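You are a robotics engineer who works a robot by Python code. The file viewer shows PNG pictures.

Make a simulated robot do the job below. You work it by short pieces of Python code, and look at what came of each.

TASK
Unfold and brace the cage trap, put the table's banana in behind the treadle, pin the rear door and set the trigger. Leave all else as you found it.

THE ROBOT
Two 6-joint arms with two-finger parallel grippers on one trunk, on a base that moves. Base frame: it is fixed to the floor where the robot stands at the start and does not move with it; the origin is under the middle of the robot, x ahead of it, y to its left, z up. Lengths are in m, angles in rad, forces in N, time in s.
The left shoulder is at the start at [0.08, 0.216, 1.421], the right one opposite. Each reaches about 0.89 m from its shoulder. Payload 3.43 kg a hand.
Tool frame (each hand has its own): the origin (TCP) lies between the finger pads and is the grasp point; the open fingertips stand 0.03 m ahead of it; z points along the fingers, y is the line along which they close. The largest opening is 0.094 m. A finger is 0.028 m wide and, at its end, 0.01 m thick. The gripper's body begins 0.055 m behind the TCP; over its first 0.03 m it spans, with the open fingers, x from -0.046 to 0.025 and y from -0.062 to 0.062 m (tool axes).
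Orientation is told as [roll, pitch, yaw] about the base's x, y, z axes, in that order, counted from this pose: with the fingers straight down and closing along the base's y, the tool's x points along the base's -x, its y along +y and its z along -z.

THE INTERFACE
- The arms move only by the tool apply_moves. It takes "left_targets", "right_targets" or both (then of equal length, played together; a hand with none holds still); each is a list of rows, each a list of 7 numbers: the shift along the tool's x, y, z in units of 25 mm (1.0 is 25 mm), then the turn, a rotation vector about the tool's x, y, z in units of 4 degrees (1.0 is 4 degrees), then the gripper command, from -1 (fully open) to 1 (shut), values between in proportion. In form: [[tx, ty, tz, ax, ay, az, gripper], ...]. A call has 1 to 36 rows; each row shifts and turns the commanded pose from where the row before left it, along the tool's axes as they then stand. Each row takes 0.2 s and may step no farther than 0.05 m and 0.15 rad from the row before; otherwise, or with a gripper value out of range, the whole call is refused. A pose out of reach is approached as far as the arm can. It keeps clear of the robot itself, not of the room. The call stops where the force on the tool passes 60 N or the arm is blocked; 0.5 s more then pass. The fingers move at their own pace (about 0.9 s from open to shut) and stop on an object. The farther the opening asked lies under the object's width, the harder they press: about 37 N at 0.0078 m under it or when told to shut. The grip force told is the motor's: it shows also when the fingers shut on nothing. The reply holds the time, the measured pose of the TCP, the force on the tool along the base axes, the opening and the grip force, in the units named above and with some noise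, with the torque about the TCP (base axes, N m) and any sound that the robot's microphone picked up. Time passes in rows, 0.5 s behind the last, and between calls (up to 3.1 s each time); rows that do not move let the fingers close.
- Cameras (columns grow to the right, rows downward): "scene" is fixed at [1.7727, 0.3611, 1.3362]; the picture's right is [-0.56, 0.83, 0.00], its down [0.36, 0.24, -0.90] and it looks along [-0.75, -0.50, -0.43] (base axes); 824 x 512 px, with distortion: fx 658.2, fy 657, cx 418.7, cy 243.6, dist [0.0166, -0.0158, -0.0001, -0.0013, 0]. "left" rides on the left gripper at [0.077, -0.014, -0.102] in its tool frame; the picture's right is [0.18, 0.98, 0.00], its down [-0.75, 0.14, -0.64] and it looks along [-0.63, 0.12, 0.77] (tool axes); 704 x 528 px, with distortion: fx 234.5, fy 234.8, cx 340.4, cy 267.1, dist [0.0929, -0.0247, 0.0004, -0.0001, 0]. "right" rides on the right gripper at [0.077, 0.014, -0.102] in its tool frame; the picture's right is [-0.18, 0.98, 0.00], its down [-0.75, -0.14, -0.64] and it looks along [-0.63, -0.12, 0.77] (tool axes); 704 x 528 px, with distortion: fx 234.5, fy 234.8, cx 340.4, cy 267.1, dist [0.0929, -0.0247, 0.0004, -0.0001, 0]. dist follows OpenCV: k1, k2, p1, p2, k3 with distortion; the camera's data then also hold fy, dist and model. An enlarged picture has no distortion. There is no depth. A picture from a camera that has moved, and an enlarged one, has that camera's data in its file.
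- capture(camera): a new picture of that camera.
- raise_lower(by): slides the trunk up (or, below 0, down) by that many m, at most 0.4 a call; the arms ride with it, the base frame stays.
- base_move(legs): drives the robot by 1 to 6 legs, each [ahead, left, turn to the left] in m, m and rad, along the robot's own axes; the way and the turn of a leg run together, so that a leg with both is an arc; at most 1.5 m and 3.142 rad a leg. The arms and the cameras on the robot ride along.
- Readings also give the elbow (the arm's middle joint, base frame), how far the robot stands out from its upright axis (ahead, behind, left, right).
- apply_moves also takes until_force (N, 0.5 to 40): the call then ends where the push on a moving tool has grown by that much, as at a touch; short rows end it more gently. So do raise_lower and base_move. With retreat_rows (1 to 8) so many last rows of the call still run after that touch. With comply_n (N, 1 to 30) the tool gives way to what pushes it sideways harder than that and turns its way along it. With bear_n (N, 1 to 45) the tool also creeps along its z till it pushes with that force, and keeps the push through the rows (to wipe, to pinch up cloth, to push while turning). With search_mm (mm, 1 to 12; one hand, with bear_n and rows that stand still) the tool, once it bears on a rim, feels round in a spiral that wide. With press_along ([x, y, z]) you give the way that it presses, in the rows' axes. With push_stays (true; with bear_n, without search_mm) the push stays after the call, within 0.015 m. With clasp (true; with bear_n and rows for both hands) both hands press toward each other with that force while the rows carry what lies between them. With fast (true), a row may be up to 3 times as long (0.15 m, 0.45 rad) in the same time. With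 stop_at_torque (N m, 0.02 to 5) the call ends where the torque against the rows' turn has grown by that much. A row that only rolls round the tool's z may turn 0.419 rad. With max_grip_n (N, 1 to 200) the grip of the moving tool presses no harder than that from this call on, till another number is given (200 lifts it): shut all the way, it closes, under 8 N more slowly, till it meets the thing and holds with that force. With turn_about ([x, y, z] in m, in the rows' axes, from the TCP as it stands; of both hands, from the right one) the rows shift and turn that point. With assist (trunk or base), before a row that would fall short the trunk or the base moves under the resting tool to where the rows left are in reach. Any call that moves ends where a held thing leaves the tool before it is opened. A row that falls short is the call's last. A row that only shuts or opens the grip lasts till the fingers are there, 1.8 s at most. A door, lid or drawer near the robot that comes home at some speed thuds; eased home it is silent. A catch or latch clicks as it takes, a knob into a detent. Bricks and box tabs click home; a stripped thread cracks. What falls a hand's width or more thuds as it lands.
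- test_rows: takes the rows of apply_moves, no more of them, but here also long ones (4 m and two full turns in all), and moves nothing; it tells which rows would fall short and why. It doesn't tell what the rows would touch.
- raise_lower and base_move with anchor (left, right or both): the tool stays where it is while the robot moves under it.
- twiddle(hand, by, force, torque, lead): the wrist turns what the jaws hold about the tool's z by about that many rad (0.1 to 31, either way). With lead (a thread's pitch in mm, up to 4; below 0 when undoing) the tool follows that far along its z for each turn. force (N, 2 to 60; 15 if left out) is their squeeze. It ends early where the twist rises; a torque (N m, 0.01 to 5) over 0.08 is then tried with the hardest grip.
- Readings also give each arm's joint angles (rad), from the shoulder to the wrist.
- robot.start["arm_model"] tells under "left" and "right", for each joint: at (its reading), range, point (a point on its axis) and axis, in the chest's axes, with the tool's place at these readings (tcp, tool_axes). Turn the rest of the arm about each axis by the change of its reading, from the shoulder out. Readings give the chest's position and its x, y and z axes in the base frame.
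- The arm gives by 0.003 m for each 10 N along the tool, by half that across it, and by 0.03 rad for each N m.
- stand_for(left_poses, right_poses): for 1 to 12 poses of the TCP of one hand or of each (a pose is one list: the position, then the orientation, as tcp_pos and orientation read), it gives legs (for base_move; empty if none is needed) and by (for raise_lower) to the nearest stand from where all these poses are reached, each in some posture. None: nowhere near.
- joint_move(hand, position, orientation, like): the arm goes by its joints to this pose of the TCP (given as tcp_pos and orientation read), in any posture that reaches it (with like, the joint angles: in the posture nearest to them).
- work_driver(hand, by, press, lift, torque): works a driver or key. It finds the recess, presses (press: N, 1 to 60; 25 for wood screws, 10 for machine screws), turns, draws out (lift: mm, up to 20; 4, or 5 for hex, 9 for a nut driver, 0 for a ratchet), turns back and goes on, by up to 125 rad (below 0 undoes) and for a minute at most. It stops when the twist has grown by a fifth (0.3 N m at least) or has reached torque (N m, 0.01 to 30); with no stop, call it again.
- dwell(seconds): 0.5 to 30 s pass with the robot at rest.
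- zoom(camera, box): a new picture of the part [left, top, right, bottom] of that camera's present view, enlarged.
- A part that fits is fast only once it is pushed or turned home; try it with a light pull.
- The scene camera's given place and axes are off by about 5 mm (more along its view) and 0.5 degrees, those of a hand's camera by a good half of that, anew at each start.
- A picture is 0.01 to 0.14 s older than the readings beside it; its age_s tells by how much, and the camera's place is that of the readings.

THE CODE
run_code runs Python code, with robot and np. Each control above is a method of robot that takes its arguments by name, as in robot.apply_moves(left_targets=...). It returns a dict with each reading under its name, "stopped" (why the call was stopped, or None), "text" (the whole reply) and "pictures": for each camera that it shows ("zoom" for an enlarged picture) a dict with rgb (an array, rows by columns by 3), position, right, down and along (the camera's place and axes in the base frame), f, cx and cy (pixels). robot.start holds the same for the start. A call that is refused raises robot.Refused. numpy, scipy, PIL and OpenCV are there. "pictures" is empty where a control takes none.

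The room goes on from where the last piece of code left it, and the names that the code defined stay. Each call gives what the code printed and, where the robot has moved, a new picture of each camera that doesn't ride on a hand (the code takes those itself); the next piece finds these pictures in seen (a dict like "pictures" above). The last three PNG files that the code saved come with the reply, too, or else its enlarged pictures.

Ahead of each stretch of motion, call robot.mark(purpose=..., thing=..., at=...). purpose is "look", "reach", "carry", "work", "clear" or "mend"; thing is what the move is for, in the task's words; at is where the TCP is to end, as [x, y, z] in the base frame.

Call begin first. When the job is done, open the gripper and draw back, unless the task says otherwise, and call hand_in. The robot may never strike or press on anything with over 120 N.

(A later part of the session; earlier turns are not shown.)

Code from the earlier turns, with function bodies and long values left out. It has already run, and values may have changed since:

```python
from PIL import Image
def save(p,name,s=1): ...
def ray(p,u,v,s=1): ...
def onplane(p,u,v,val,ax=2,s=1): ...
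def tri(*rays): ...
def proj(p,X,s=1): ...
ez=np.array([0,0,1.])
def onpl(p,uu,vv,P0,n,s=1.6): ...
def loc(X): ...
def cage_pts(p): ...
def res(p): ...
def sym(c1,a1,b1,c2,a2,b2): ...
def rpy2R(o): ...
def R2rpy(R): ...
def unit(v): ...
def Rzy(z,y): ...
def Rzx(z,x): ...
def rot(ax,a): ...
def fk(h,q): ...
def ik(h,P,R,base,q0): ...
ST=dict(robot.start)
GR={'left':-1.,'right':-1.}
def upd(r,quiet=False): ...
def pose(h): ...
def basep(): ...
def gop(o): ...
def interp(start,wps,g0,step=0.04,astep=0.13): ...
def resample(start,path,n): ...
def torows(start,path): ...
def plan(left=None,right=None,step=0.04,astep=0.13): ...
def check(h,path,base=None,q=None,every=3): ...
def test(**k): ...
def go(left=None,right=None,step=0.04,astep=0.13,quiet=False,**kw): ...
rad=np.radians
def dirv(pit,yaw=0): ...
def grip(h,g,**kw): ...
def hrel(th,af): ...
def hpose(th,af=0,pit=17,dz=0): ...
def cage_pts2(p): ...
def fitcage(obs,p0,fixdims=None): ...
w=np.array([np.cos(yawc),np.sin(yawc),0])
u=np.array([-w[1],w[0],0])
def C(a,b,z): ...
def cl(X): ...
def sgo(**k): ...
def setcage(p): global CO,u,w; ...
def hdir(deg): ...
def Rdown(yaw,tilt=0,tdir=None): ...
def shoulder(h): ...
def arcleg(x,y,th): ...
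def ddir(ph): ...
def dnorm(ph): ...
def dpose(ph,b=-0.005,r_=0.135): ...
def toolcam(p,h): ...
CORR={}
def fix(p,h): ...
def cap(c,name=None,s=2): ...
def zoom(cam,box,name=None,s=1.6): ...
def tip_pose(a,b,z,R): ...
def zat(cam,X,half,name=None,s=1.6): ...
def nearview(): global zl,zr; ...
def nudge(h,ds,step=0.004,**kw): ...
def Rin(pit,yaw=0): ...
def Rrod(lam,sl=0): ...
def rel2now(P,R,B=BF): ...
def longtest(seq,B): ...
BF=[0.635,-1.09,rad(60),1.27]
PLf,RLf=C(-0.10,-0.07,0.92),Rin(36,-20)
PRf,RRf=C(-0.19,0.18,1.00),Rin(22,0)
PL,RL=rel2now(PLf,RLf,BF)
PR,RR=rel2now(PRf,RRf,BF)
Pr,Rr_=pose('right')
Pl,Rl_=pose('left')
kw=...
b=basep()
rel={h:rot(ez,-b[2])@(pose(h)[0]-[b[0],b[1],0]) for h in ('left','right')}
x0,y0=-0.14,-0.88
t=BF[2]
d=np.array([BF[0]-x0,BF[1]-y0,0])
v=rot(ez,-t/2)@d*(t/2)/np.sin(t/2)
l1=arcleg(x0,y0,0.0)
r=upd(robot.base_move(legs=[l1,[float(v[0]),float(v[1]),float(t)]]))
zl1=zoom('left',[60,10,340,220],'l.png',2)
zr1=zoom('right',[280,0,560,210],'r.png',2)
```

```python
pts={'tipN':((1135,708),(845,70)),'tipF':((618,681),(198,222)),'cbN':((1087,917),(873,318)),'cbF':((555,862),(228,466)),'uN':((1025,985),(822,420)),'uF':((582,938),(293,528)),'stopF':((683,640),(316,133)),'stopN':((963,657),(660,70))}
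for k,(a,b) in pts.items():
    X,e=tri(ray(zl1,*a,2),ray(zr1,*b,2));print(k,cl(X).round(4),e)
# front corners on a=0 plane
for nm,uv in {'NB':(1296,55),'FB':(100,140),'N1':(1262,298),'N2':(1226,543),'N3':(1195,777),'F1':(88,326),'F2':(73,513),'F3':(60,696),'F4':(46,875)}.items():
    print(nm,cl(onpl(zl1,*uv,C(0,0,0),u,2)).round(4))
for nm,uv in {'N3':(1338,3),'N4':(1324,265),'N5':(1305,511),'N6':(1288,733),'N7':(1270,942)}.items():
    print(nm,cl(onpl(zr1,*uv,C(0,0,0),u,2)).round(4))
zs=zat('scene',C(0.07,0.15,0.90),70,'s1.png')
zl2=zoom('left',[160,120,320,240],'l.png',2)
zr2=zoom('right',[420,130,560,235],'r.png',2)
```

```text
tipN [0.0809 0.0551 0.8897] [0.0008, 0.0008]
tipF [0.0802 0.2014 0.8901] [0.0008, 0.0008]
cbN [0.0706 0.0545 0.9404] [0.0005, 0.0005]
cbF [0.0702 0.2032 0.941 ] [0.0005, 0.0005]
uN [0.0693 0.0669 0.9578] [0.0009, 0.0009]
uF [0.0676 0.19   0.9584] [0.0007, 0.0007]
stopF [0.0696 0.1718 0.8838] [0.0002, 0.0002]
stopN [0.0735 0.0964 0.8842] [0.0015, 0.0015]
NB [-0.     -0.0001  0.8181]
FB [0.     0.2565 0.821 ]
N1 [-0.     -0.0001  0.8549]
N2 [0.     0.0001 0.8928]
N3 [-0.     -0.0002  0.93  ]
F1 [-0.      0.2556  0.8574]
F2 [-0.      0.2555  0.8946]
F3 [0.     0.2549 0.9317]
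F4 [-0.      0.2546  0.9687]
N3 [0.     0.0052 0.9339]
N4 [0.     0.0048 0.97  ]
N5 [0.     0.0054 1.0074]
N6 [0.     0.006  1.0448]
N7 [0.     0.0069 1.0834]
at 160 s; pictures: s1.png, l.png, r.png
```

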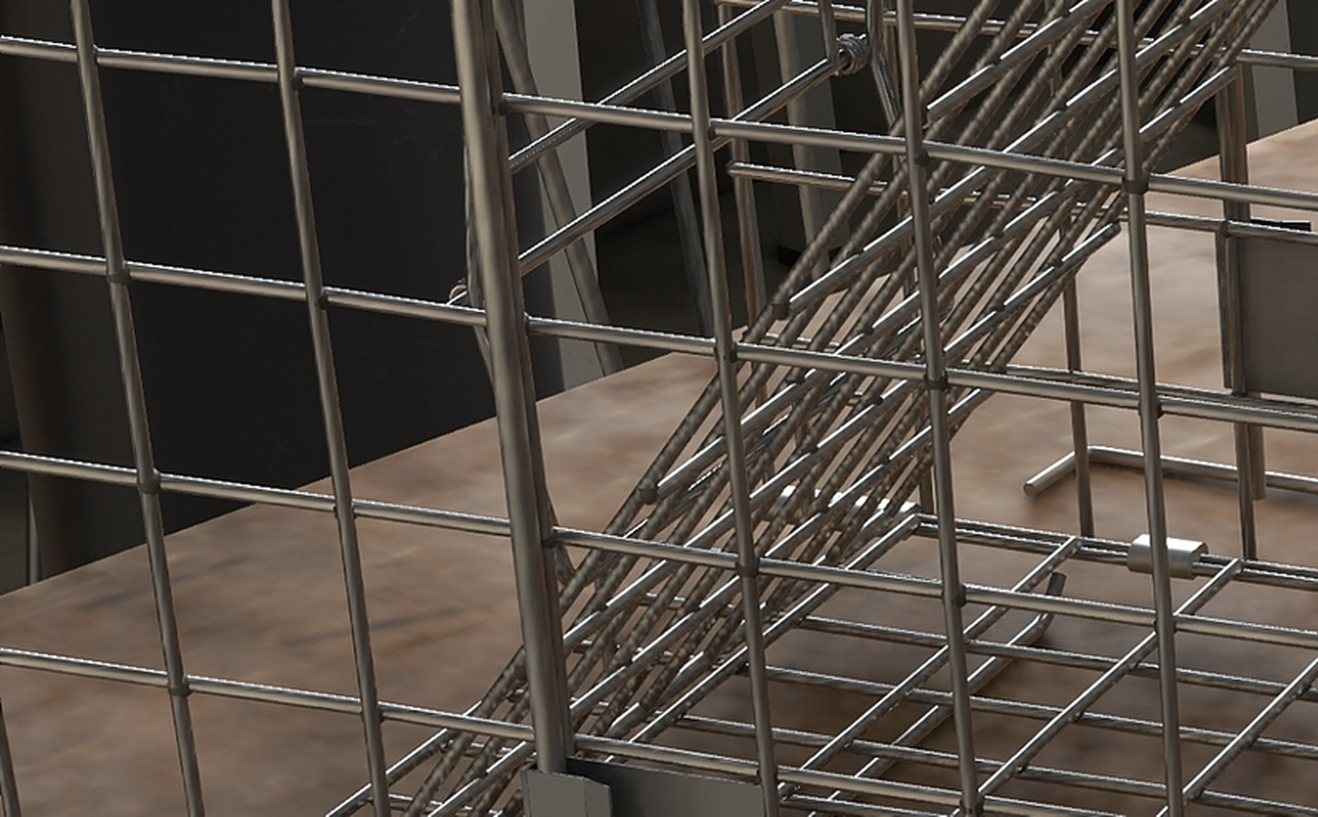

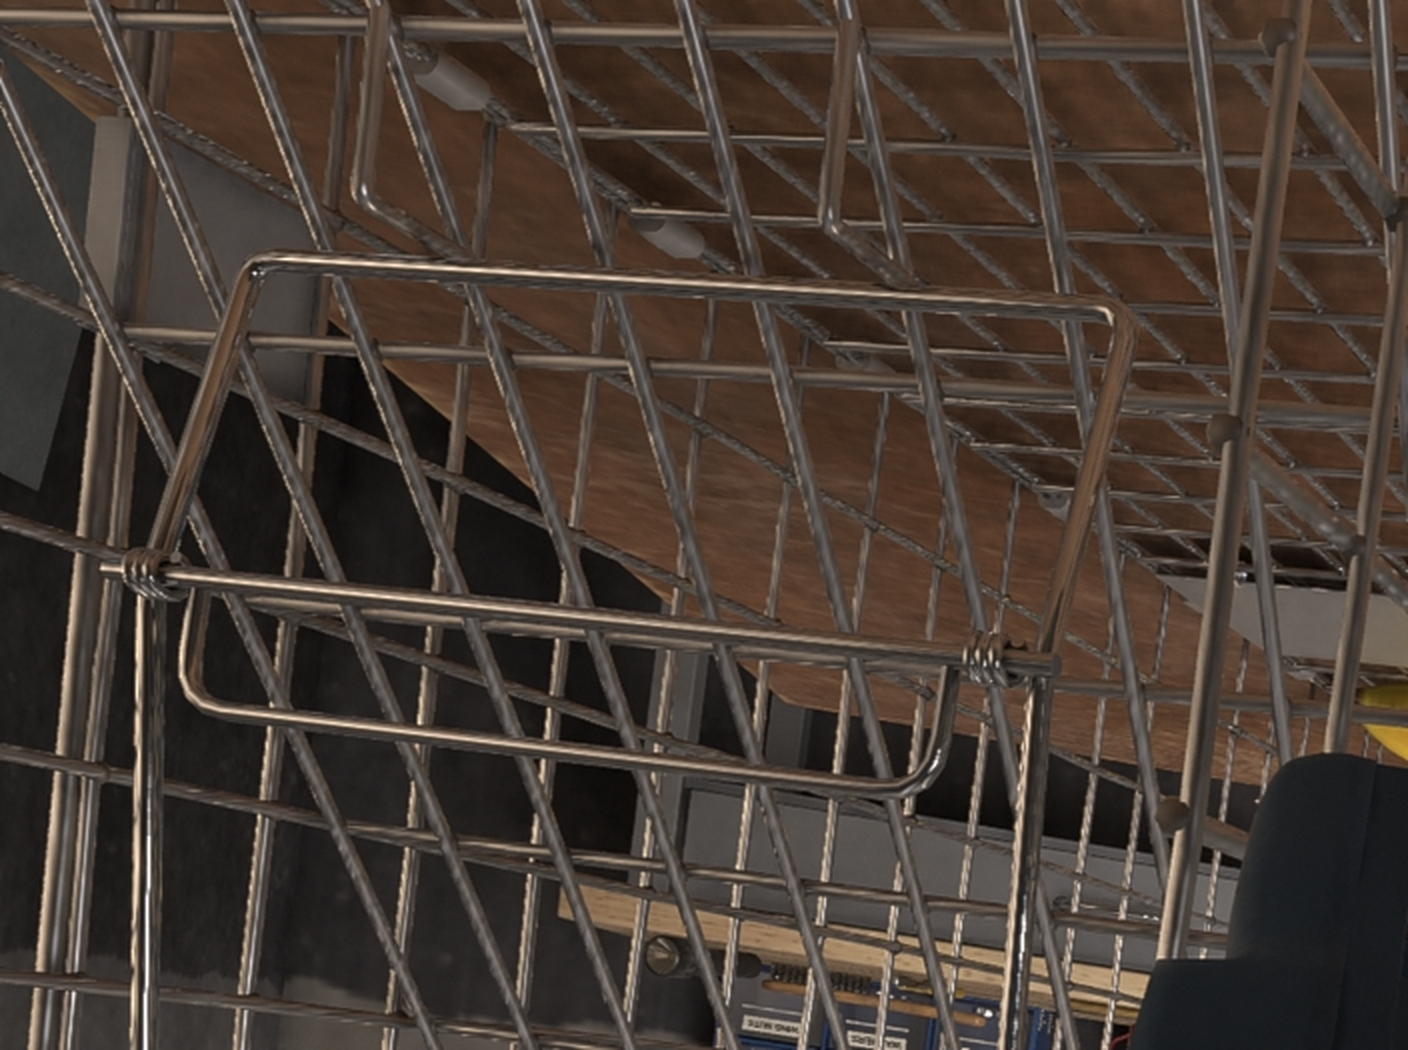

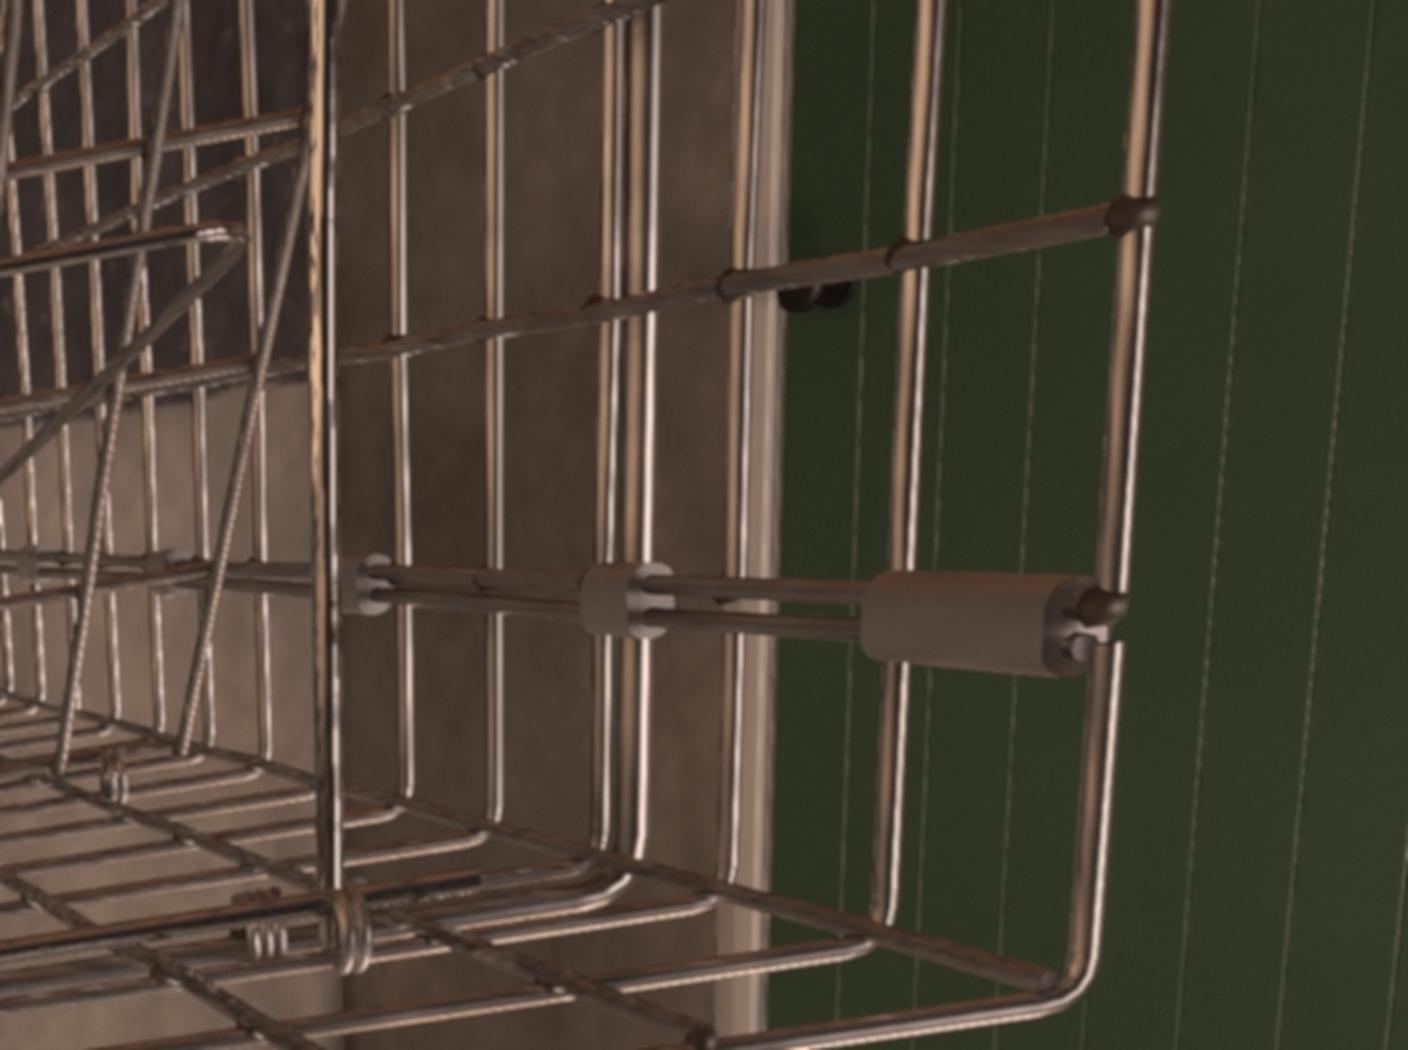

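```python
X,e=tri(ray(zl1,1195,777,2),ray(zr1,1338,3,2));print('N3',cl(X).round(4),e)
for a0 in (0.005,0.008):
    print(a0,[cl(onpl(zl1,*uv,C(a0,0,0),u,2)).round(4) for uv in ((1296,55),(1195,777),(100,140),(46,875))])
    print(a0,[cl(onpl(zr1,*uv,C(a0,0,0),u,2)).round(4) for uv in ((1338,3),(1288,733),(1270,942))])
# door 2nd cross wire intersections (k=9..2)
Lp={9:(541,722),8:(618,724),7:(683,727),6:(759,730),5:(842,734),4:(930,738),3:(1022,742),2:(1113,746)}
Rp={9:(40,325),8:(124,308),7:(226,286),6:(333,260),5:(436,234),4:(542,209),3:(648,183),2:(760,157)}
for k in Lp:
    X,e=tri(ray(zl1,*Lp[k],2),ray(zr1,*Rp[k],2));print(k,cl(X).round(4),e)
for k,uv in {9:(345,305),8:(434,303),7:(525,301),6:(617,300),5:(713,298),4:(816,296),3:(921,294),2:(1031,292),1:(1146,290)}.items():
    print(k,cl(onplane(zl1,*uv,0.819,2,2)).round(4))
seq=[((C(-0.05,0.069,0.90),Rin(36)),(C(-0.05,0.19,1.01),Rin(15,-8))),
     ((C(0.05,0.069,0.845),Rin(36)),(C(0.05,0.203,0.99),Rin(15,-8))),
     ((C(0.015,0.069,0.875),Rin(36)),(C(0.02,0.203,0.995),Rin(15,-8))),
     (None,(C(-0.06,0.21,0.99),Rin(15))),
     (None,(C(-0.04,0.23,0.86),Rzx(dirv(25,95),w))),
     (None,(C(0.0,0.22,0.843),Rzx(dirv(25,95),w))),
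     ((C(-0.08,-0.05,0.93),Rin(40)),None),
     ((C(0.1,-0.12,0.90),Rrod(17,20)),(C(-0.11,0.134,1.07),Rzx(dirv(0,90),w))),
     ((C(0.30,-0.045,0.832),Rrod(17)),None),
     ((C(0.33,-0.04,0.97),Rrod(65,27)),None)]
print(longtest(seq,None))
q={h:ST[h+'_joint angles'] for h in ('left','right')}
for st in seq:
    for h,pp in zip(('left','right'),st):
        if pp is None: continue
        q[h],e,pts_=ik(h,pp[0],pp[1],basep(),q[h]);print('  ',h,cl(pp[0]).round(2),q[h].round(2),'%.3f'%e,'elb',pts_[3].round(2))
```

```text
N3 [0.005  0.0018 0.93  ] [0.0016, 0.0016]
0.005 [array([0.005 , 0.0023, 0.8136]), array([0.005 , 0.0022, 0.9283]), array([0.005 , 0.2656, 0.8165]), array([0.005 , 0.2636, 0.968 ])]
0.005 [array([0.005 , 0.002 , 0.9318]), array([0.005 , 0.0028, 1.0447]), array([0.005 , 0.0038, 1.0841])]
0.008 [array([0.008 , 0.0037, 0.8108]), array([0.008 , 0.0036, 0.9273]), array([0.008 , 0.271 , 0.8138]), array([0.008 , 0.269 , 0.9676])]
0.008 [array([0.008 , 0.0001, 0.9305]), array([0.008 , 0.0009, 1.0447]), array([0.008 , 0.0019, 1.0845])]
9 [0.0986 0.246  0.8953] [0.0014, 0.0014]
8 [0.1038 0.225  0.8931] [0.0007, 0.0007]
7 [0.0994 0.1984 0.8948] [0.0001, 0.0001]
6 [0.0968 0.1714 0.8954] [0.0004, 0.0004]
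5 [0.0971 0.1461 0.8949] [0.0005, 0.0005]
4 [0.0979 0.1204 0.8943] [0.0009, 0.0009]
3 [0.0994 0.0948 0.8933] [0.0011, 0.0011]
2 [0.0985 0.0689 0.8934] [0.0016, 0.0016]
9 [0.0484 0.2583 0.819 ]
8 [0.0482 0.2309 0.819 ]
7 [0.048 0.204 0.819]
6 [0.0481 0.1783 0.819 ]
5 [0.0479 0.1523 0.819 ]
4 [0.0477 0.1256 0.819 ]
3 [0.0476 0.0996 0.819 ]
2 [0.0475 0.0736 0.819 ]
1 [0.0474 0.0476 0.819 ]
left hand would fall short: row 1 (row 1: the arm would meet the other arm; short by 0.004 m and 0.0 rad; another posture of the arm reaches the last pose; with assist the robot looks for a place from which the rows are in reach)
right hand would fall short: row 5, 6, 7, 8 (row 5: joint 6 at its end (1 is at the shoulder); short by 0.004 m and 0.052 rad; another posture of the arm reaches the last pose; with assist the robot looks for a place from which the rows are in reach)
   left [-0.05  0.07  0.9 ] [-0.88  0.59  0.    0.94 -0.94 -1.64  1.67] 0.000 elb [ 0.72 -0.84  1.07]
   right [-0.05  0.19  1.01] [ 0.19  0.15  0.    1.74  1.03 -1.03 -1.  ] 0.000 elb [ 0.93 -1.02  1.  ]
   left [0.05 0.07 0.84] [-0.7   0.65  0.    0.66 -0.97 -1.37  1.75] 0.000 elb [ 0.72 -0.79  1.08]
   right [0.05 0.2  0.99] [ 0.03  0.34  0.    1.42  1.01 -0.83 -1.04] 0.000 elb [ 0.95 -0.96  1.02]
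   left [0.02 0.07 0.88] [-0.76  0.6   0.    0.85 -0.95 -1.5   1.67] 0.000 elb [ 0.71 -0.81  1.07]
   right [0.02 0.2  1.  ] [ 0.08  0.28  0.    1.51  1.01 -0.89 -1.03] 0.000 elb [ 0.94 -0.98  1.01]
   right [-0.06  0.21  0.99] [ 0.28  0.24  0.    1.56  1.18 -1.18 -1.2 ] 0.000 elb [ 0.95 -1.01  1.01]
   right [-0.04  0.23  0.86] [ 0.24  0.39  0.    1.05  1.12 -1.12 -3.  ] 0.007 elb [ 0.99 -0.97  1.03]
   right [-0.    0.22  0.84] [ 0.16  0.44  0.    0.94  1.12 -1.01 -3.  ] 0.013 elb [ 0.98 -0.94  1.04]
   left [-0.08 -0.05  0.93] [-0.96  0.23  0.    1.63 -0.92 -1.91  1.47] 0.000 elb [ 0.61 -0.87  1.01]
   left [ 0.1  -0.12  0.9 ] [ 0.06  0.25  0.    1.68  0.49 -1.93  0.98] 0.000 elb [ 0.54 -0.77  1.01]
   right [-0.11  0.13  1.07] [ 0.32 -0.    0.    1.95  1.4  -1.16 -2.73] 0.000 elb [ 0.89 -1.07  0.99]
   left [ 0.3  -0.04  0.83] [ 0.12  0.75  0.    0.67  0.24 -1.24  0.63] 0.000 elb [ 0.6  -0.63  1.11]
   left [ 0.33 -0.04  0.97] [ 0.36  0.7   0.    0.83  1.18 -1.34  0.57] 0.000 elb [ 0.53 -0.62  1.1 ]
at 160 s; pictures: scene
```

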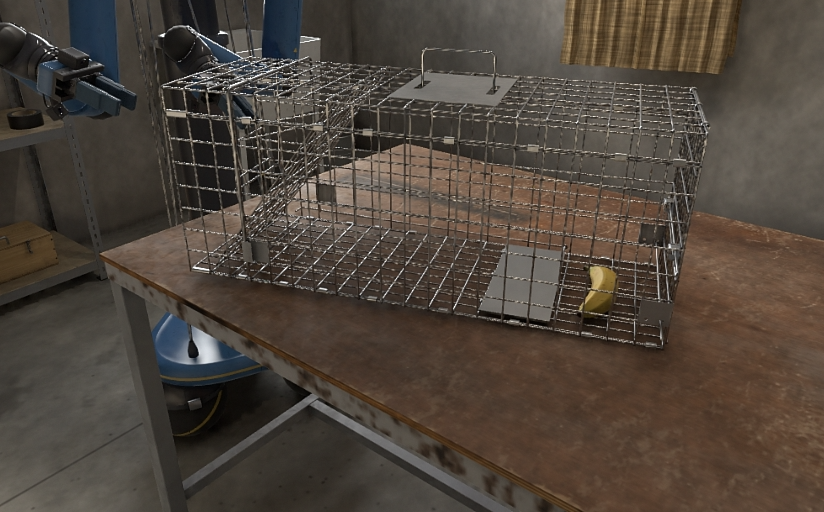

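```python
HA,HZ,DL,TH0=0.268,1.12,0.372,53.1
def D(th,r_,h_,b): t=rad(th);return C(HA-r_*np.cos(t)-h_*np.sin(t),b,HZ-r_*np.sin(t)+h_*np.cos(t))
def dslope(th): return np.cos(rad(th))*u+np.sin(rad(th))*ez
def Rdoor(th): return rot(dslope(th),-rad(14))@Rin(90-th)
RLg=Rdoor(TH0);WL=D(TH0,0.347,0,0.095);PLg=WL-0.019*RLg[:,2]
print('tool z in cage',RLg[:,2]@np.stack([u,w,ez],1),cl(WL),cl(PLg))
RRg=Rin(15,0);WR=C(0.074,0.203,0.995);PRg=WR-0.017*RRg[:,2]
kw=dict(left=[(C(-0.055,0.03,0.935),RLg,None),(PLg-0.04*RLg[:,2],RLg,None,0.025)],right=[(C(-0.07,0.205,1.035),RRg,None),(PRg-0.04*RRg[:,2],RRg,gop(0.022),0.025)])
ps=plan(**kw)
for h in ps: check(h,ps[h],every=2)
print(longtest([((C(-0.055,0.03,0.935),RLg),(C(-0.07,0.205,1.035),RRg)),((PLg,RLg),(PRg,RRg)),((D(44,0.347,0,0.095)-0.019*Rdoor(44)[:,2],Rdoor(44)),(C(0.03,0.203,1.005),Rin(27))),(None,(C(-0.03,0.21,1.01),Rin(25))),(None,(C(-0.06,0.22,0.87),Rzx(dirv(21,90),-w),1)),(None,(C(0.005,0.22,0.84),Rzx(dirv(21,90),-w),1))],None))
zs=zoom('scene',[0,10,170,130],'s1.png')
```

```text
tool z in cage [ 0.7759  0.2419 -0.5826] [0.0597 0.095  0.8425] [0.0449 0.0904 0.8536]
left 0 [ 0.892 -0.666  0.977] q [-0.94  0.16  0.    1.84 -0.94 -1.7   1.19] err 0.000 elb [ 0.58 -0.87  1.  ] wr [ 0.89 -0.83  1.1 ]
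left 2 [ 0.946 -0.64   0.935] q [-0.9   0.3   0.    1.51 -0.93 -1.58  1.46] err 0.000 elb [ 0.63 -0.86  1.02] wr [ 0.95 -0.81  1.05]
left 4 [ 0.957 -0.608  0.912] q [-0.84  0.35  0.    1.37 -0.92 -1.47  1.5 ] err 0.000 elb [ 0.65 -0.85  1.02] wr [ 0.96 -0.77  1.03]
left 6 [ 0.969 -0.576  0.889] q [-0.78  0.41  0.    1.2  -0.92 -1.36  1.55] err 0.000 elb [ 0.66 -0.83  1.03] wr [ 0.97 -0.74  1.01]
left 7 [ 0.974 -0.56   0.877] q [-0.75  0.45  0.    1.1  -0.93 -1.31  1.58] err 0.000 elb [ 0.67 -0.82  1.04] wr [ 0.97 -0.73  1.  ]
right 0 [ 1.128 -0.664  1.066] q [ 0.41  0.2   0.    1.91  1.09 -1.47 -0.94] err 0.000 elb [ 0.95 -1.02  1.  ] wr [ 1.19 -0.85  1.14]
right 2 [ 1.12  -0.614  1.041] q [ 0.31  0.23  0.    1.75  1.12 -1.29 -1.04] err 0.000 elb [ 0.95 -1.01  1.01] wr [ 1.18 -0.8   1.1 ]
right 4 [ 1.108 -0.574  1.026] q [ 0.23  0.27  0.    1.64  1.12 -1.18 -1.08] err 0.000 elb [ 0.96 -0.99  1.01] wr [ 1.17 -0.76  1.08]
right 6 [ 1.096 -0.538  1.015] q [ 0.16  0.32  0.    1.53  1.11 -1.09 -1.1 ] err 0.000 elb [ 0.96 -0.97  1.02] wr [ 1.15 -0.73  1.07]
right 7 [ 1.09  -0.519  1.01 ] q [ 0.12  0.35  0.    1.47  1.1  -1.05 -1.11] err 0.000 elb [ 0.96 -0.96  1.02] wr [ 1.15 -0.71  1.06]
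every row is in reach
at 160 s; pictures: scene, s1.png
```

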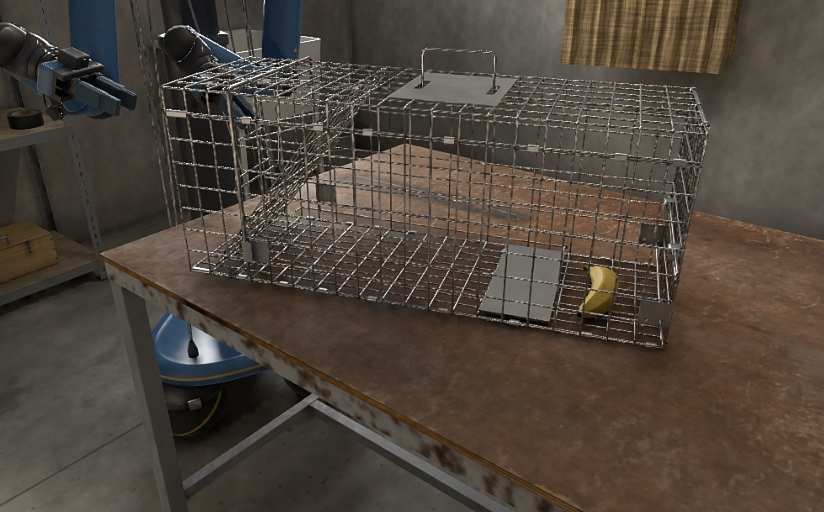

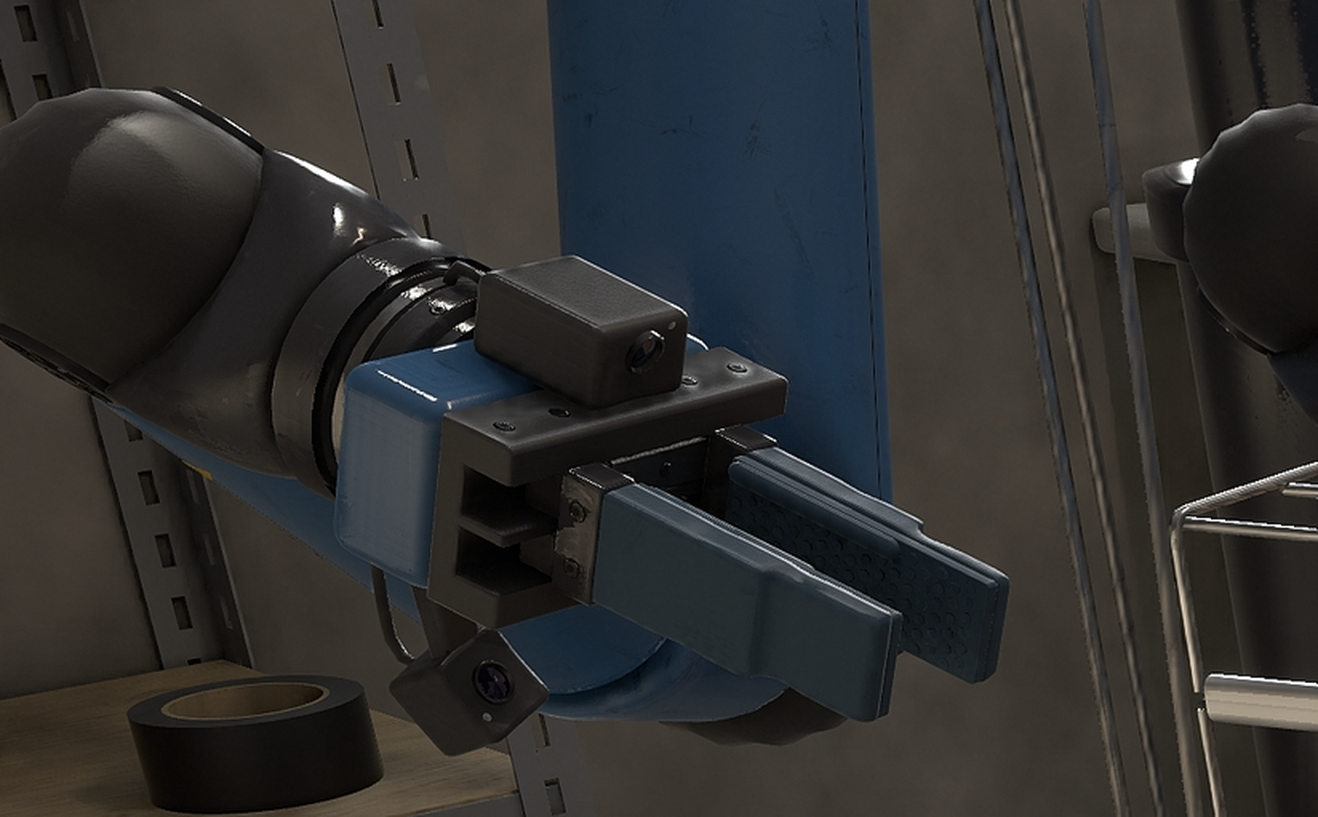

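```python
robot.mark(purpose='reach',thing='front door and its lock',at=PLg.tolist())
r=sgo(**kw)
from PIL import ImageDraw
def overlay(p,name,pts,s=2,col=(255,0,0)):
    im=Image.fromarray(p['rgb']);im=im.resize((int(im.width*s),int(im.height*s)),Image.LANCZOS);d=ImageDraw.Draw(im)
    for x,y in proj(p,np.array(pts),s): d.ellipse([x-4,y-4,x+4,y+4],outline=col,width=2)
    im.save(name)
zl3=zoom('left',[220,90,460,270]);overlay(zl3,'l.png',[D(TH0,r_,0,b) for r_ in (0.372,0.347,0.327) for b in (0.069,0.095,0.121)])
zr3=zoom('right',[220,90,460,270]);overlay(zr3,'r.png',[WR,C(0.0702,0.2032,0.941),C(0.0676,0.19,0.9584)])
print(cl(pose('left')[0]),cl(PLg-0.04*RLg[:,2]),cl(pose('right')[0]),cl(PRg-0.04*RRg[:,2]))
```

```text
stopped: None | base [0.6368, -1.0549, 1.057] chest z 1.3509
  left [0.9724, -0.5598, 0.8791] [-0.241, -0.927, 1.865] F [0.4, -0.9, 0.3] T [0.03, 0.0, -0.02] open 0.016 0.1 q [-0.749, 0.442, 0.0, 1.115, -0.927, -1.307, 1.573] elb [0.6686, -0.8241, 1.0399]
  right [1.0883, -0.5182, 1.0096] [-0.008, -1.308, 1.872] F [-0.4, -0.7, 0.4] T [0.01, -0.01, -0.04] open 0.0223 0.1 q [0.117, 0.351, 0.0, 1.461, 1.1, -1.04, -1.114] elb [0.9618, -0.963, 1.0255]
  >> left joints allow a turn about the tool's z of: [4.538, -1.396]
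  >> right joints allow a turn about the tool's z of: [4.014, -1.745]
[0.0144 0.0787 0.8791] [0.0139 0.0807 0.8769] [0.0202 0.2017 1.0096] [0.0189 0.203  1.0098]
at 163 s; pictures: scene, l.png, r.png
```

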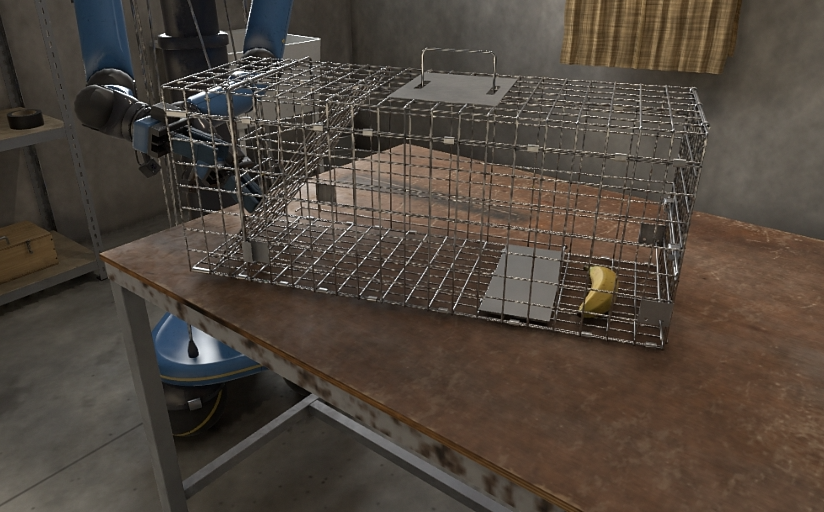

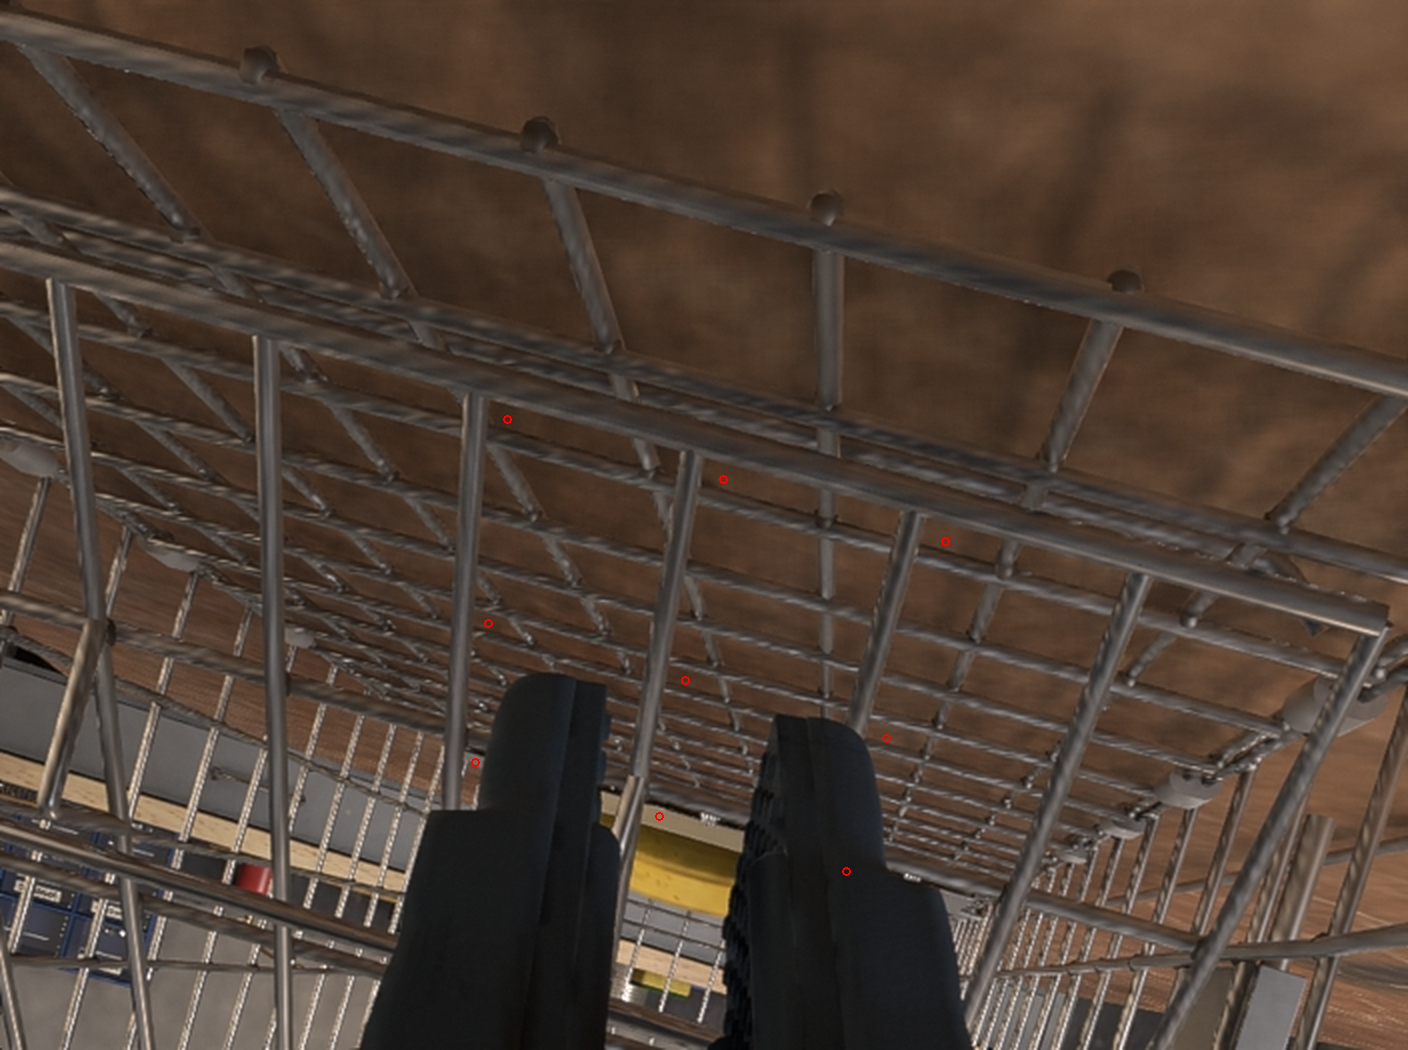

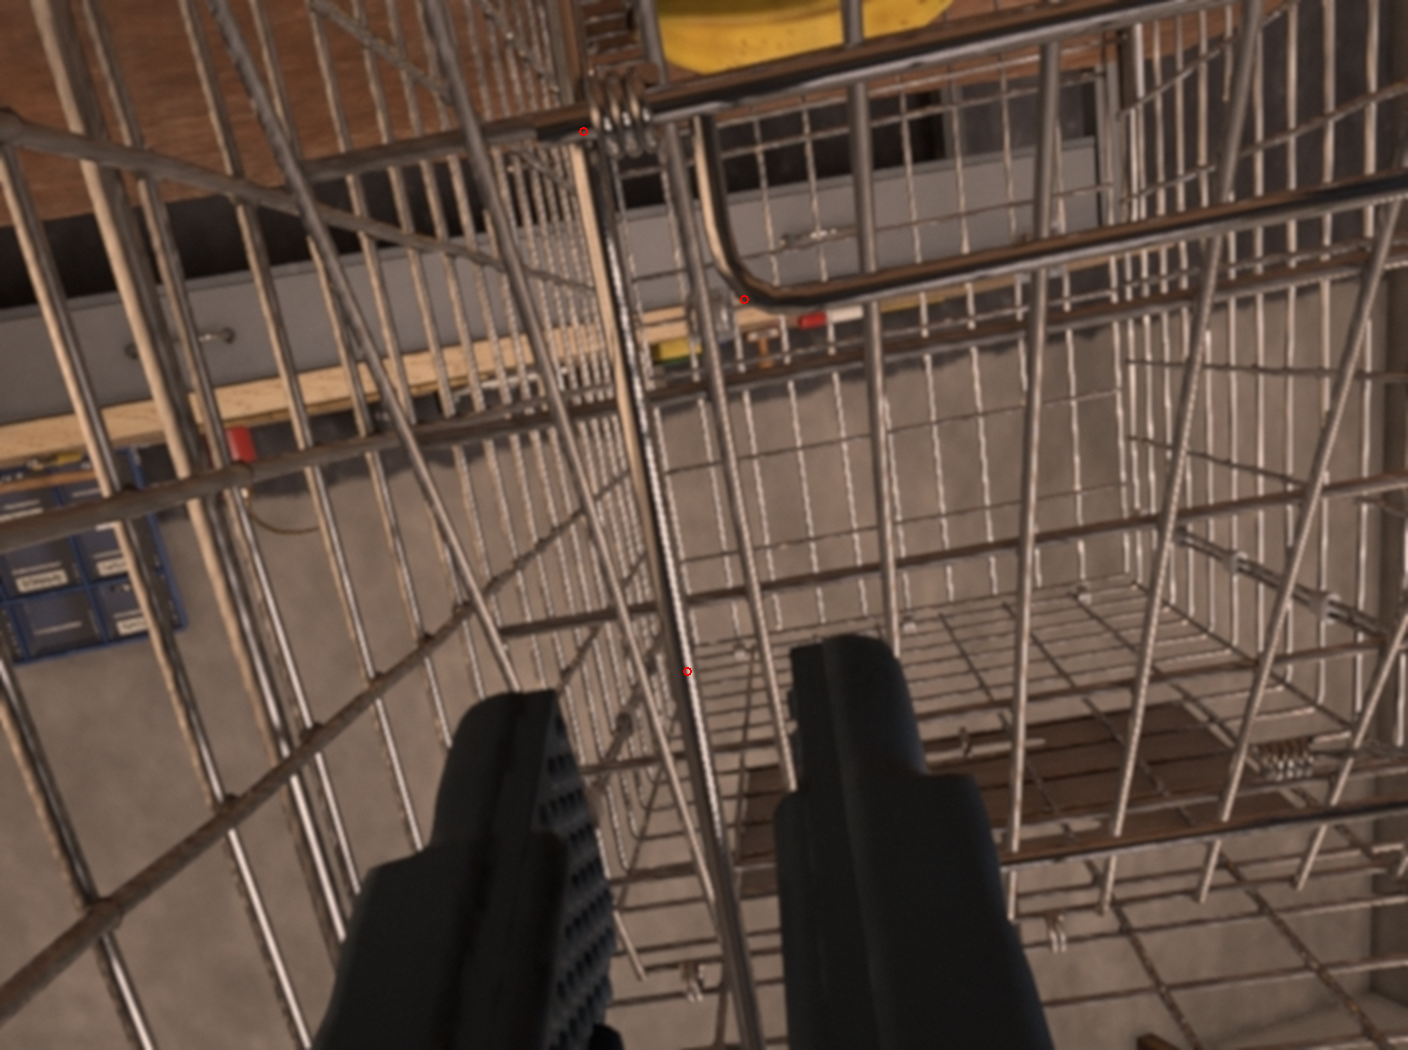

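```python
for h,zz,o in (('left',zl3,0.008),('right',zr3,0.011)):
    P,R=pose(h);print(h,proj(zz,[P+R@[0.014,s_*o,0.03] for s_ in (-1,1)],2).round(0), R.T@(zz['position']-P))
print(CORR)
for nm,a,b in (('edge k3',(921,294),(697,434)),('edge k4',(816,296),(478,376)),('edge k2',(1031,292),(918,494)),('cross k6',(692,537),(102,632)),('cross k5',(778,540),(277,682)),('stop6',(683,640),(46,812))):
    X,e=tri(ray(zl1,*a,2),ray(zl3,*b,2));print(nm,cl(X).round(4),e)
# scale from wire pitch
for a0 in (0.044,0.046,0.048):
    print(a0,[cl(onpl(zl3,*uv,C(a0,0,0),u,2)).round(4) for uv in ((60,266),(697,434),(1380,617))])
for a0 in (0.071,0.074):
    print(a0,[cl(onpl(zl3,*uv,C(a0,0,0),u,2)).round(4) for uv in ((100,632),(277,682),(1012,897),(1208,952))])
```

```text
left [[642. 698.]
 [795. 725.]] [ 0.0805 -0.0138 -0.1015]
right [[556. 678.]
 [781. 639.]] [ 0.072   0.0148 -0.0962]
{'left': [np.float64(0.002925003432412983), np.float64(-0.0013963603597594654), np.float64(-0.0006434656292330687)], 'right': [np.float64(0.0022915647037025366), np.float64(0.0001622357388205232), np.float64(0.006122773658307134)], 'scene': [0.002317566135291033, -0.008277039641579904, 0.004512875809322892]}
edge k3 [0.0491 0.1006 0.8173] [0.0006, 0.0006]
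edge k4 [0.0505 0.128  0.8168] [0.0003, 0.0003]
edge k2 [0.0483 0.0739 0.8177] [0.0007, 0.0007]
cross k6 [0.077  0.1796 0.8556] [0.0003, 0.0003]
cross k5 [0.0758 0.1529 0.8558] [0.0007, 0.0007]
stop6 [0.0762 0.1791 0.8816] [0.0007, 0.0007]
0.044 [array([0.044 , 0.1772, 0.8194]), array([0.044 , 0.0993, 0.8186]), array([0.044 , 0.0213, 0.8181])]
0.046 [array([0.046 , 0.1786, 0.8187]), array([0.046 , 0.0997, 0.8179]), array([0.046 , 0.0208, 0.8174])]
0.048 [array([0.048, 0.18 , 0.818]), array([0.048 , 0.1001, 0.8172]), array([0.048 , 0.0202, 0.8167])]
0.071 [array([0.071 , 0.1762, 0.8561]), array([0.071 , 0.1503, 0.8558]), array([0.071 , 0.0474, 0.8556]), array([0.071 , 0.0213, 0.8552])]
0.074 [array([0.074 , 0.178 , 0.8558]), array([0.074 , 0.1516, 0.8555]), array([0.074 , 0.047 , 0.8553]), array([0.074 , 0.0206, 0.8549])]
at 163 s; pictures: none, as the robot has not moved
```

```python
RG=0.3505
WL=D(TH0,RG,0,0.096);PLg=WL-0.018*RLg[:,2]
r=sgo(left=[(PLg-0.025*RLg[:,2],RLg,None,0.01),(PLg,RLg,None,0.01)],right=[(PRg,RRg,None,0.01)],until_force=5)
if not r['stopped']:
    r=upd(robot.apply_moves(left_targets=[[0,0,0,0,0,0,1]],right_targets=[[0,0,0,0,0,0,1]],max_grip_n=20));GR['left']=GR['right']=1
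zl4=zoom('left',[220,90,460,270],'l.png',2)
zr4=zoom('right',[200,30,480,270],'r.png',1.5)
```

```text
stopped: None | base [0.6368, -1.0549, 1.057] chest z 1.3509
  left [0.9753, -0.5302, 0.8481] [-0.241, -0.927, 1.865] F [0.0, 0.4, 0.4] T [0.0, 0.0, 0.02] open 0.016 0.1 q [-0.695, 0.518, 0.0, 0.892, -0.962, -1.178, 1.665] elb [0.6898, -0.8073, 1.0566]
  right [1.0785, -0.4809, 1.0012] [-0.005, -1.307, 1.88] F [0.3, 0.5, 1.3] T [-0.03, -0.05, -0.01] open 0.0223 0.1 q [0.059, 0.421, 0.0, 1.323, 1.117, -0.969, -1.161] elb [0.9599, -0.9403, 1.0353]
  >> left joints allow a turn about the tool's z of: [4.538, -1.222]
  >> right joints allow a turn about the tool's z of: [4.014, -1.745]
stopped: None | base [0.6368, -1.0549, 1.057] chest z 1.3509
  left [0.9745, -0.5292, 0.8479] [-0.252, -0.929, 1.876] F [-2.1, -0.6, 1.3] T [0.03, -0.01, 0.05] open 0.0022 18.2 q [-0.695, 0.517, 0.0, 0.894, -0.967, -1.178, 1.674] elb [0.688, -0.804, 1.052]
  right [1.0795, -0.4828, 1.0005] [-0.001, -1.307, 1.869] F [1.7, 0.6, 0.6] T [-0.03, 0.0, -0.03] open 0.0034 19.2 q [0.059, 0.417, 0.0, 1.328, 1.112, -0.965, -1.154] elb [0.9599, -0.9403, 1.0353]
  >> left_mean force: [-1.22, -0.12, 0.65]
  >> right_mean force: [1.13, 0.55, 0.0]
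  >> left joints allow a turn about the tool's z of: [4.538, -1.222]
  >> right joints allow a turn about the tool's z of: [4.014, -1.745]
at 167 s; pictures: scene, l.png, r.png
```

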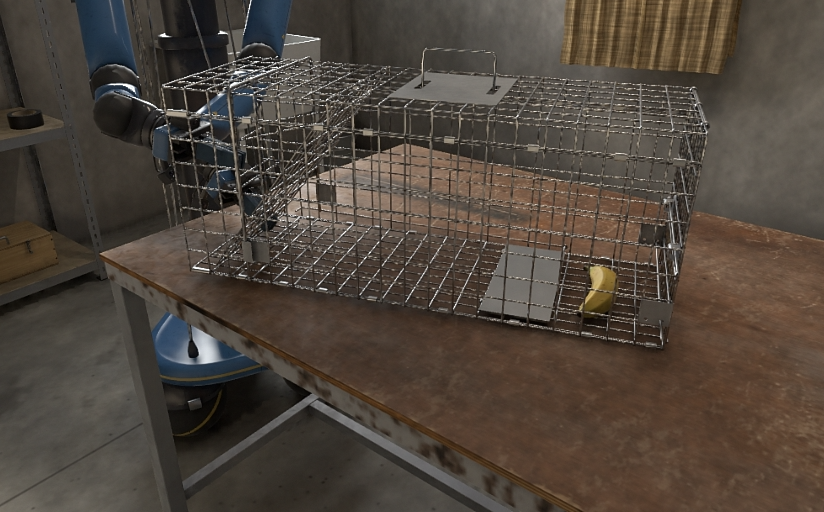

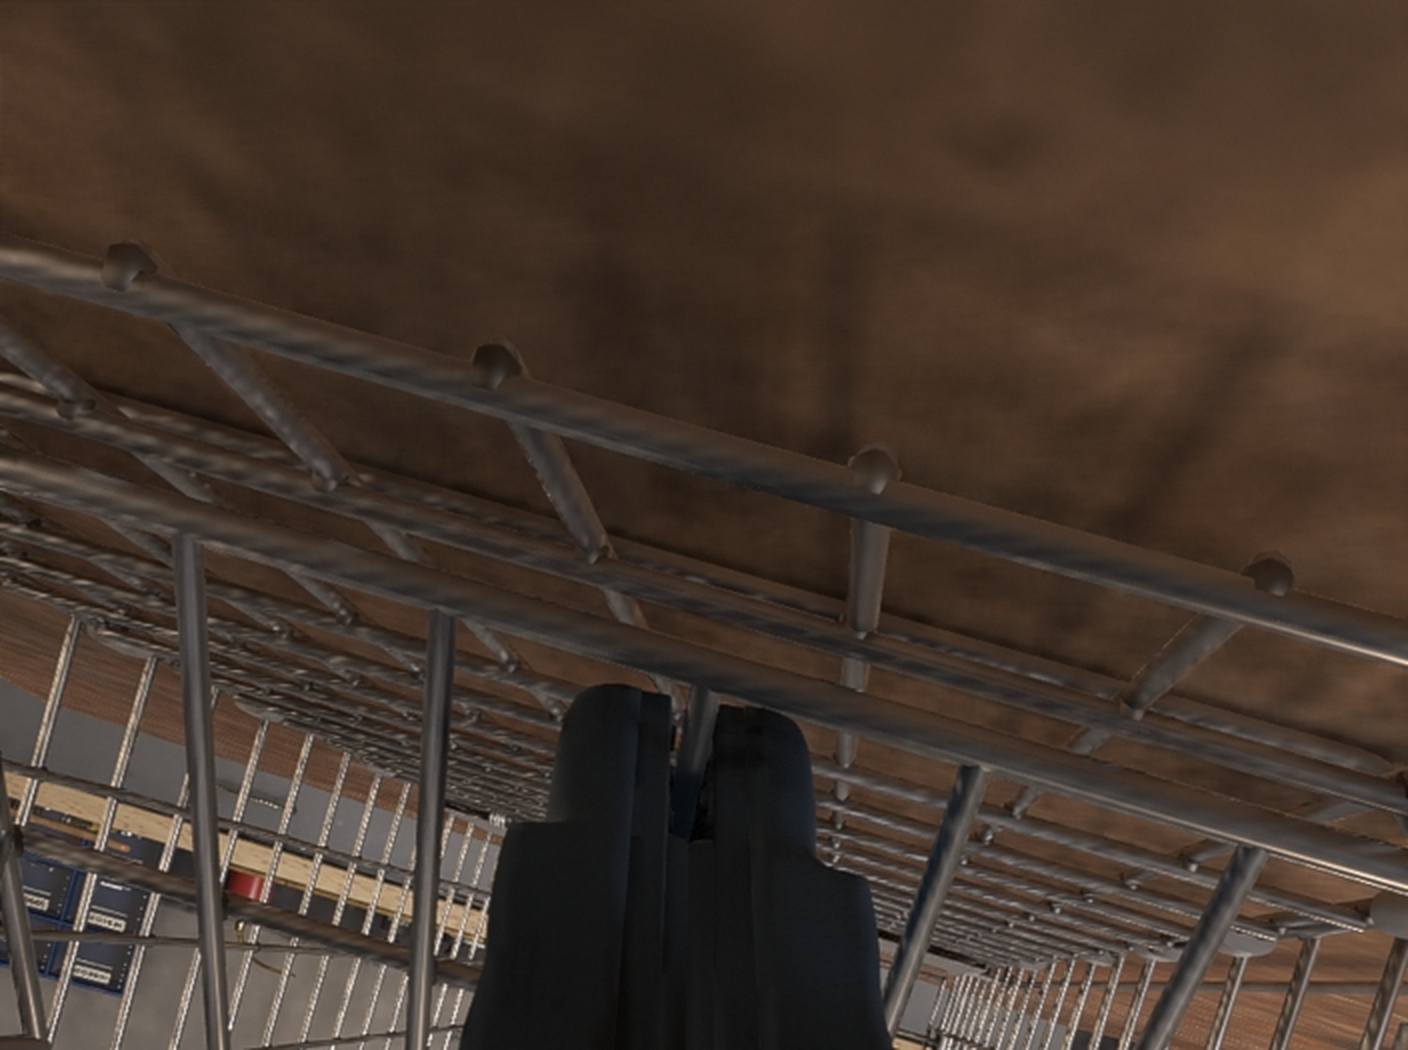

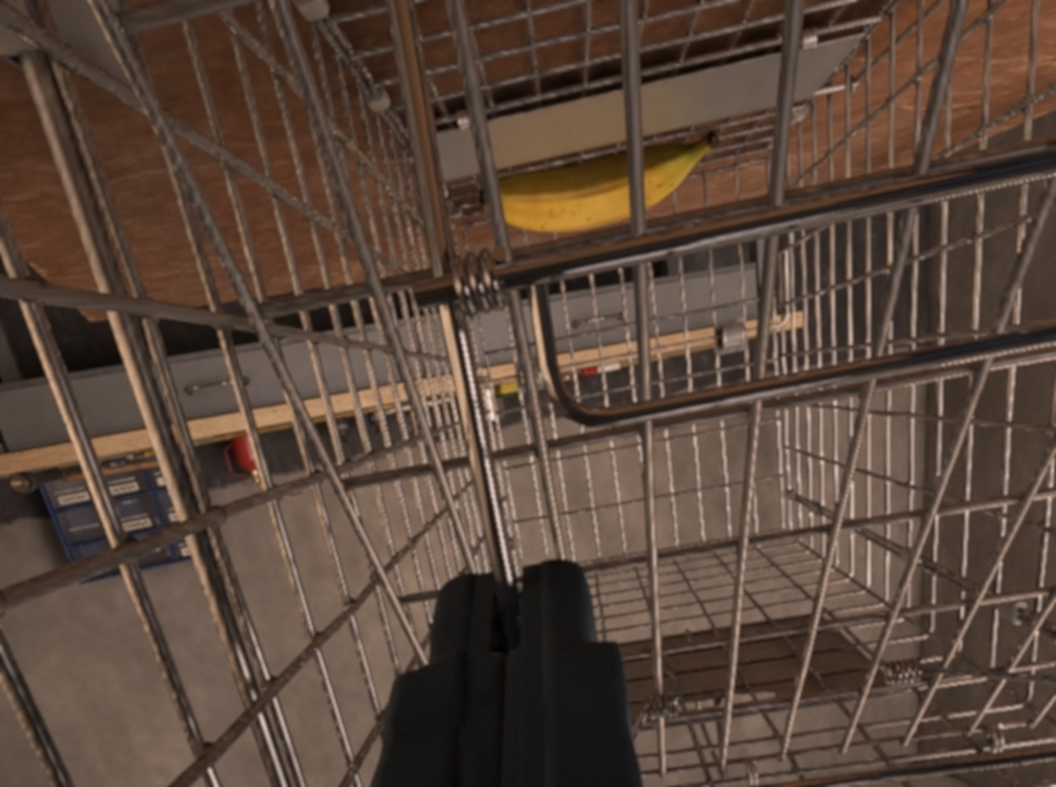

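```python
def swing(P,R,hinge,deg): Rr=rot(w,-rad(deg));return hinge+Rr@(P-hinge),Rr@R
LH=C(0.083,0,1.122);DH=C(0.270,0,1.118)
PR0,RR0=pose('right');PL0,RL0=pose('left')
robot.mark(purpose='work',thing='front door lock',at=swing(PR0,RR0,LH,7)[0].tolist())
r=sgo(right=[(*swing(PR0,RR0,LH,a_),None) for a_ in (1.5,3,5,7)],until_force=9)
zl5=zoom('left',[60,130,460,330],'l.png',2)
zr5=zoom('right',[220,0,620,270],'r.png',2)
```

```text
stopped: None | base [0.6368, -1.0549, 1.057] chest z 1.3509
  left [0.9745, -0.5292, 0.8479] [-0.252, -0.929, 1.876] F [-2.0, -1.6, 2.3] T [-0.01, 0.01, 0.08] open 0.0022 18.6 q [-0.695, 0.517, 0.0, 0.895, -0.967, -1.18, 1.674] elb [0.6879, -0.806, 1.0548]
  right [1.0833, -0.4968, 1.0041] [-0.001, -1.181, 1.869] F [3.8, 3.6, 0.4] T [-0.16, -0.07, -0.08] open 0.0034 19.1 q [0.07, 0.414, 0.0, 1.426, 0.935, -1.08, -0.997] elb [0.9635, -0.9448, 1.0335]
  >> right joints allow a turn about the tool's z of: [4.014, -1.92]
at 168 s; pictures: scene, l.png, r.png
```

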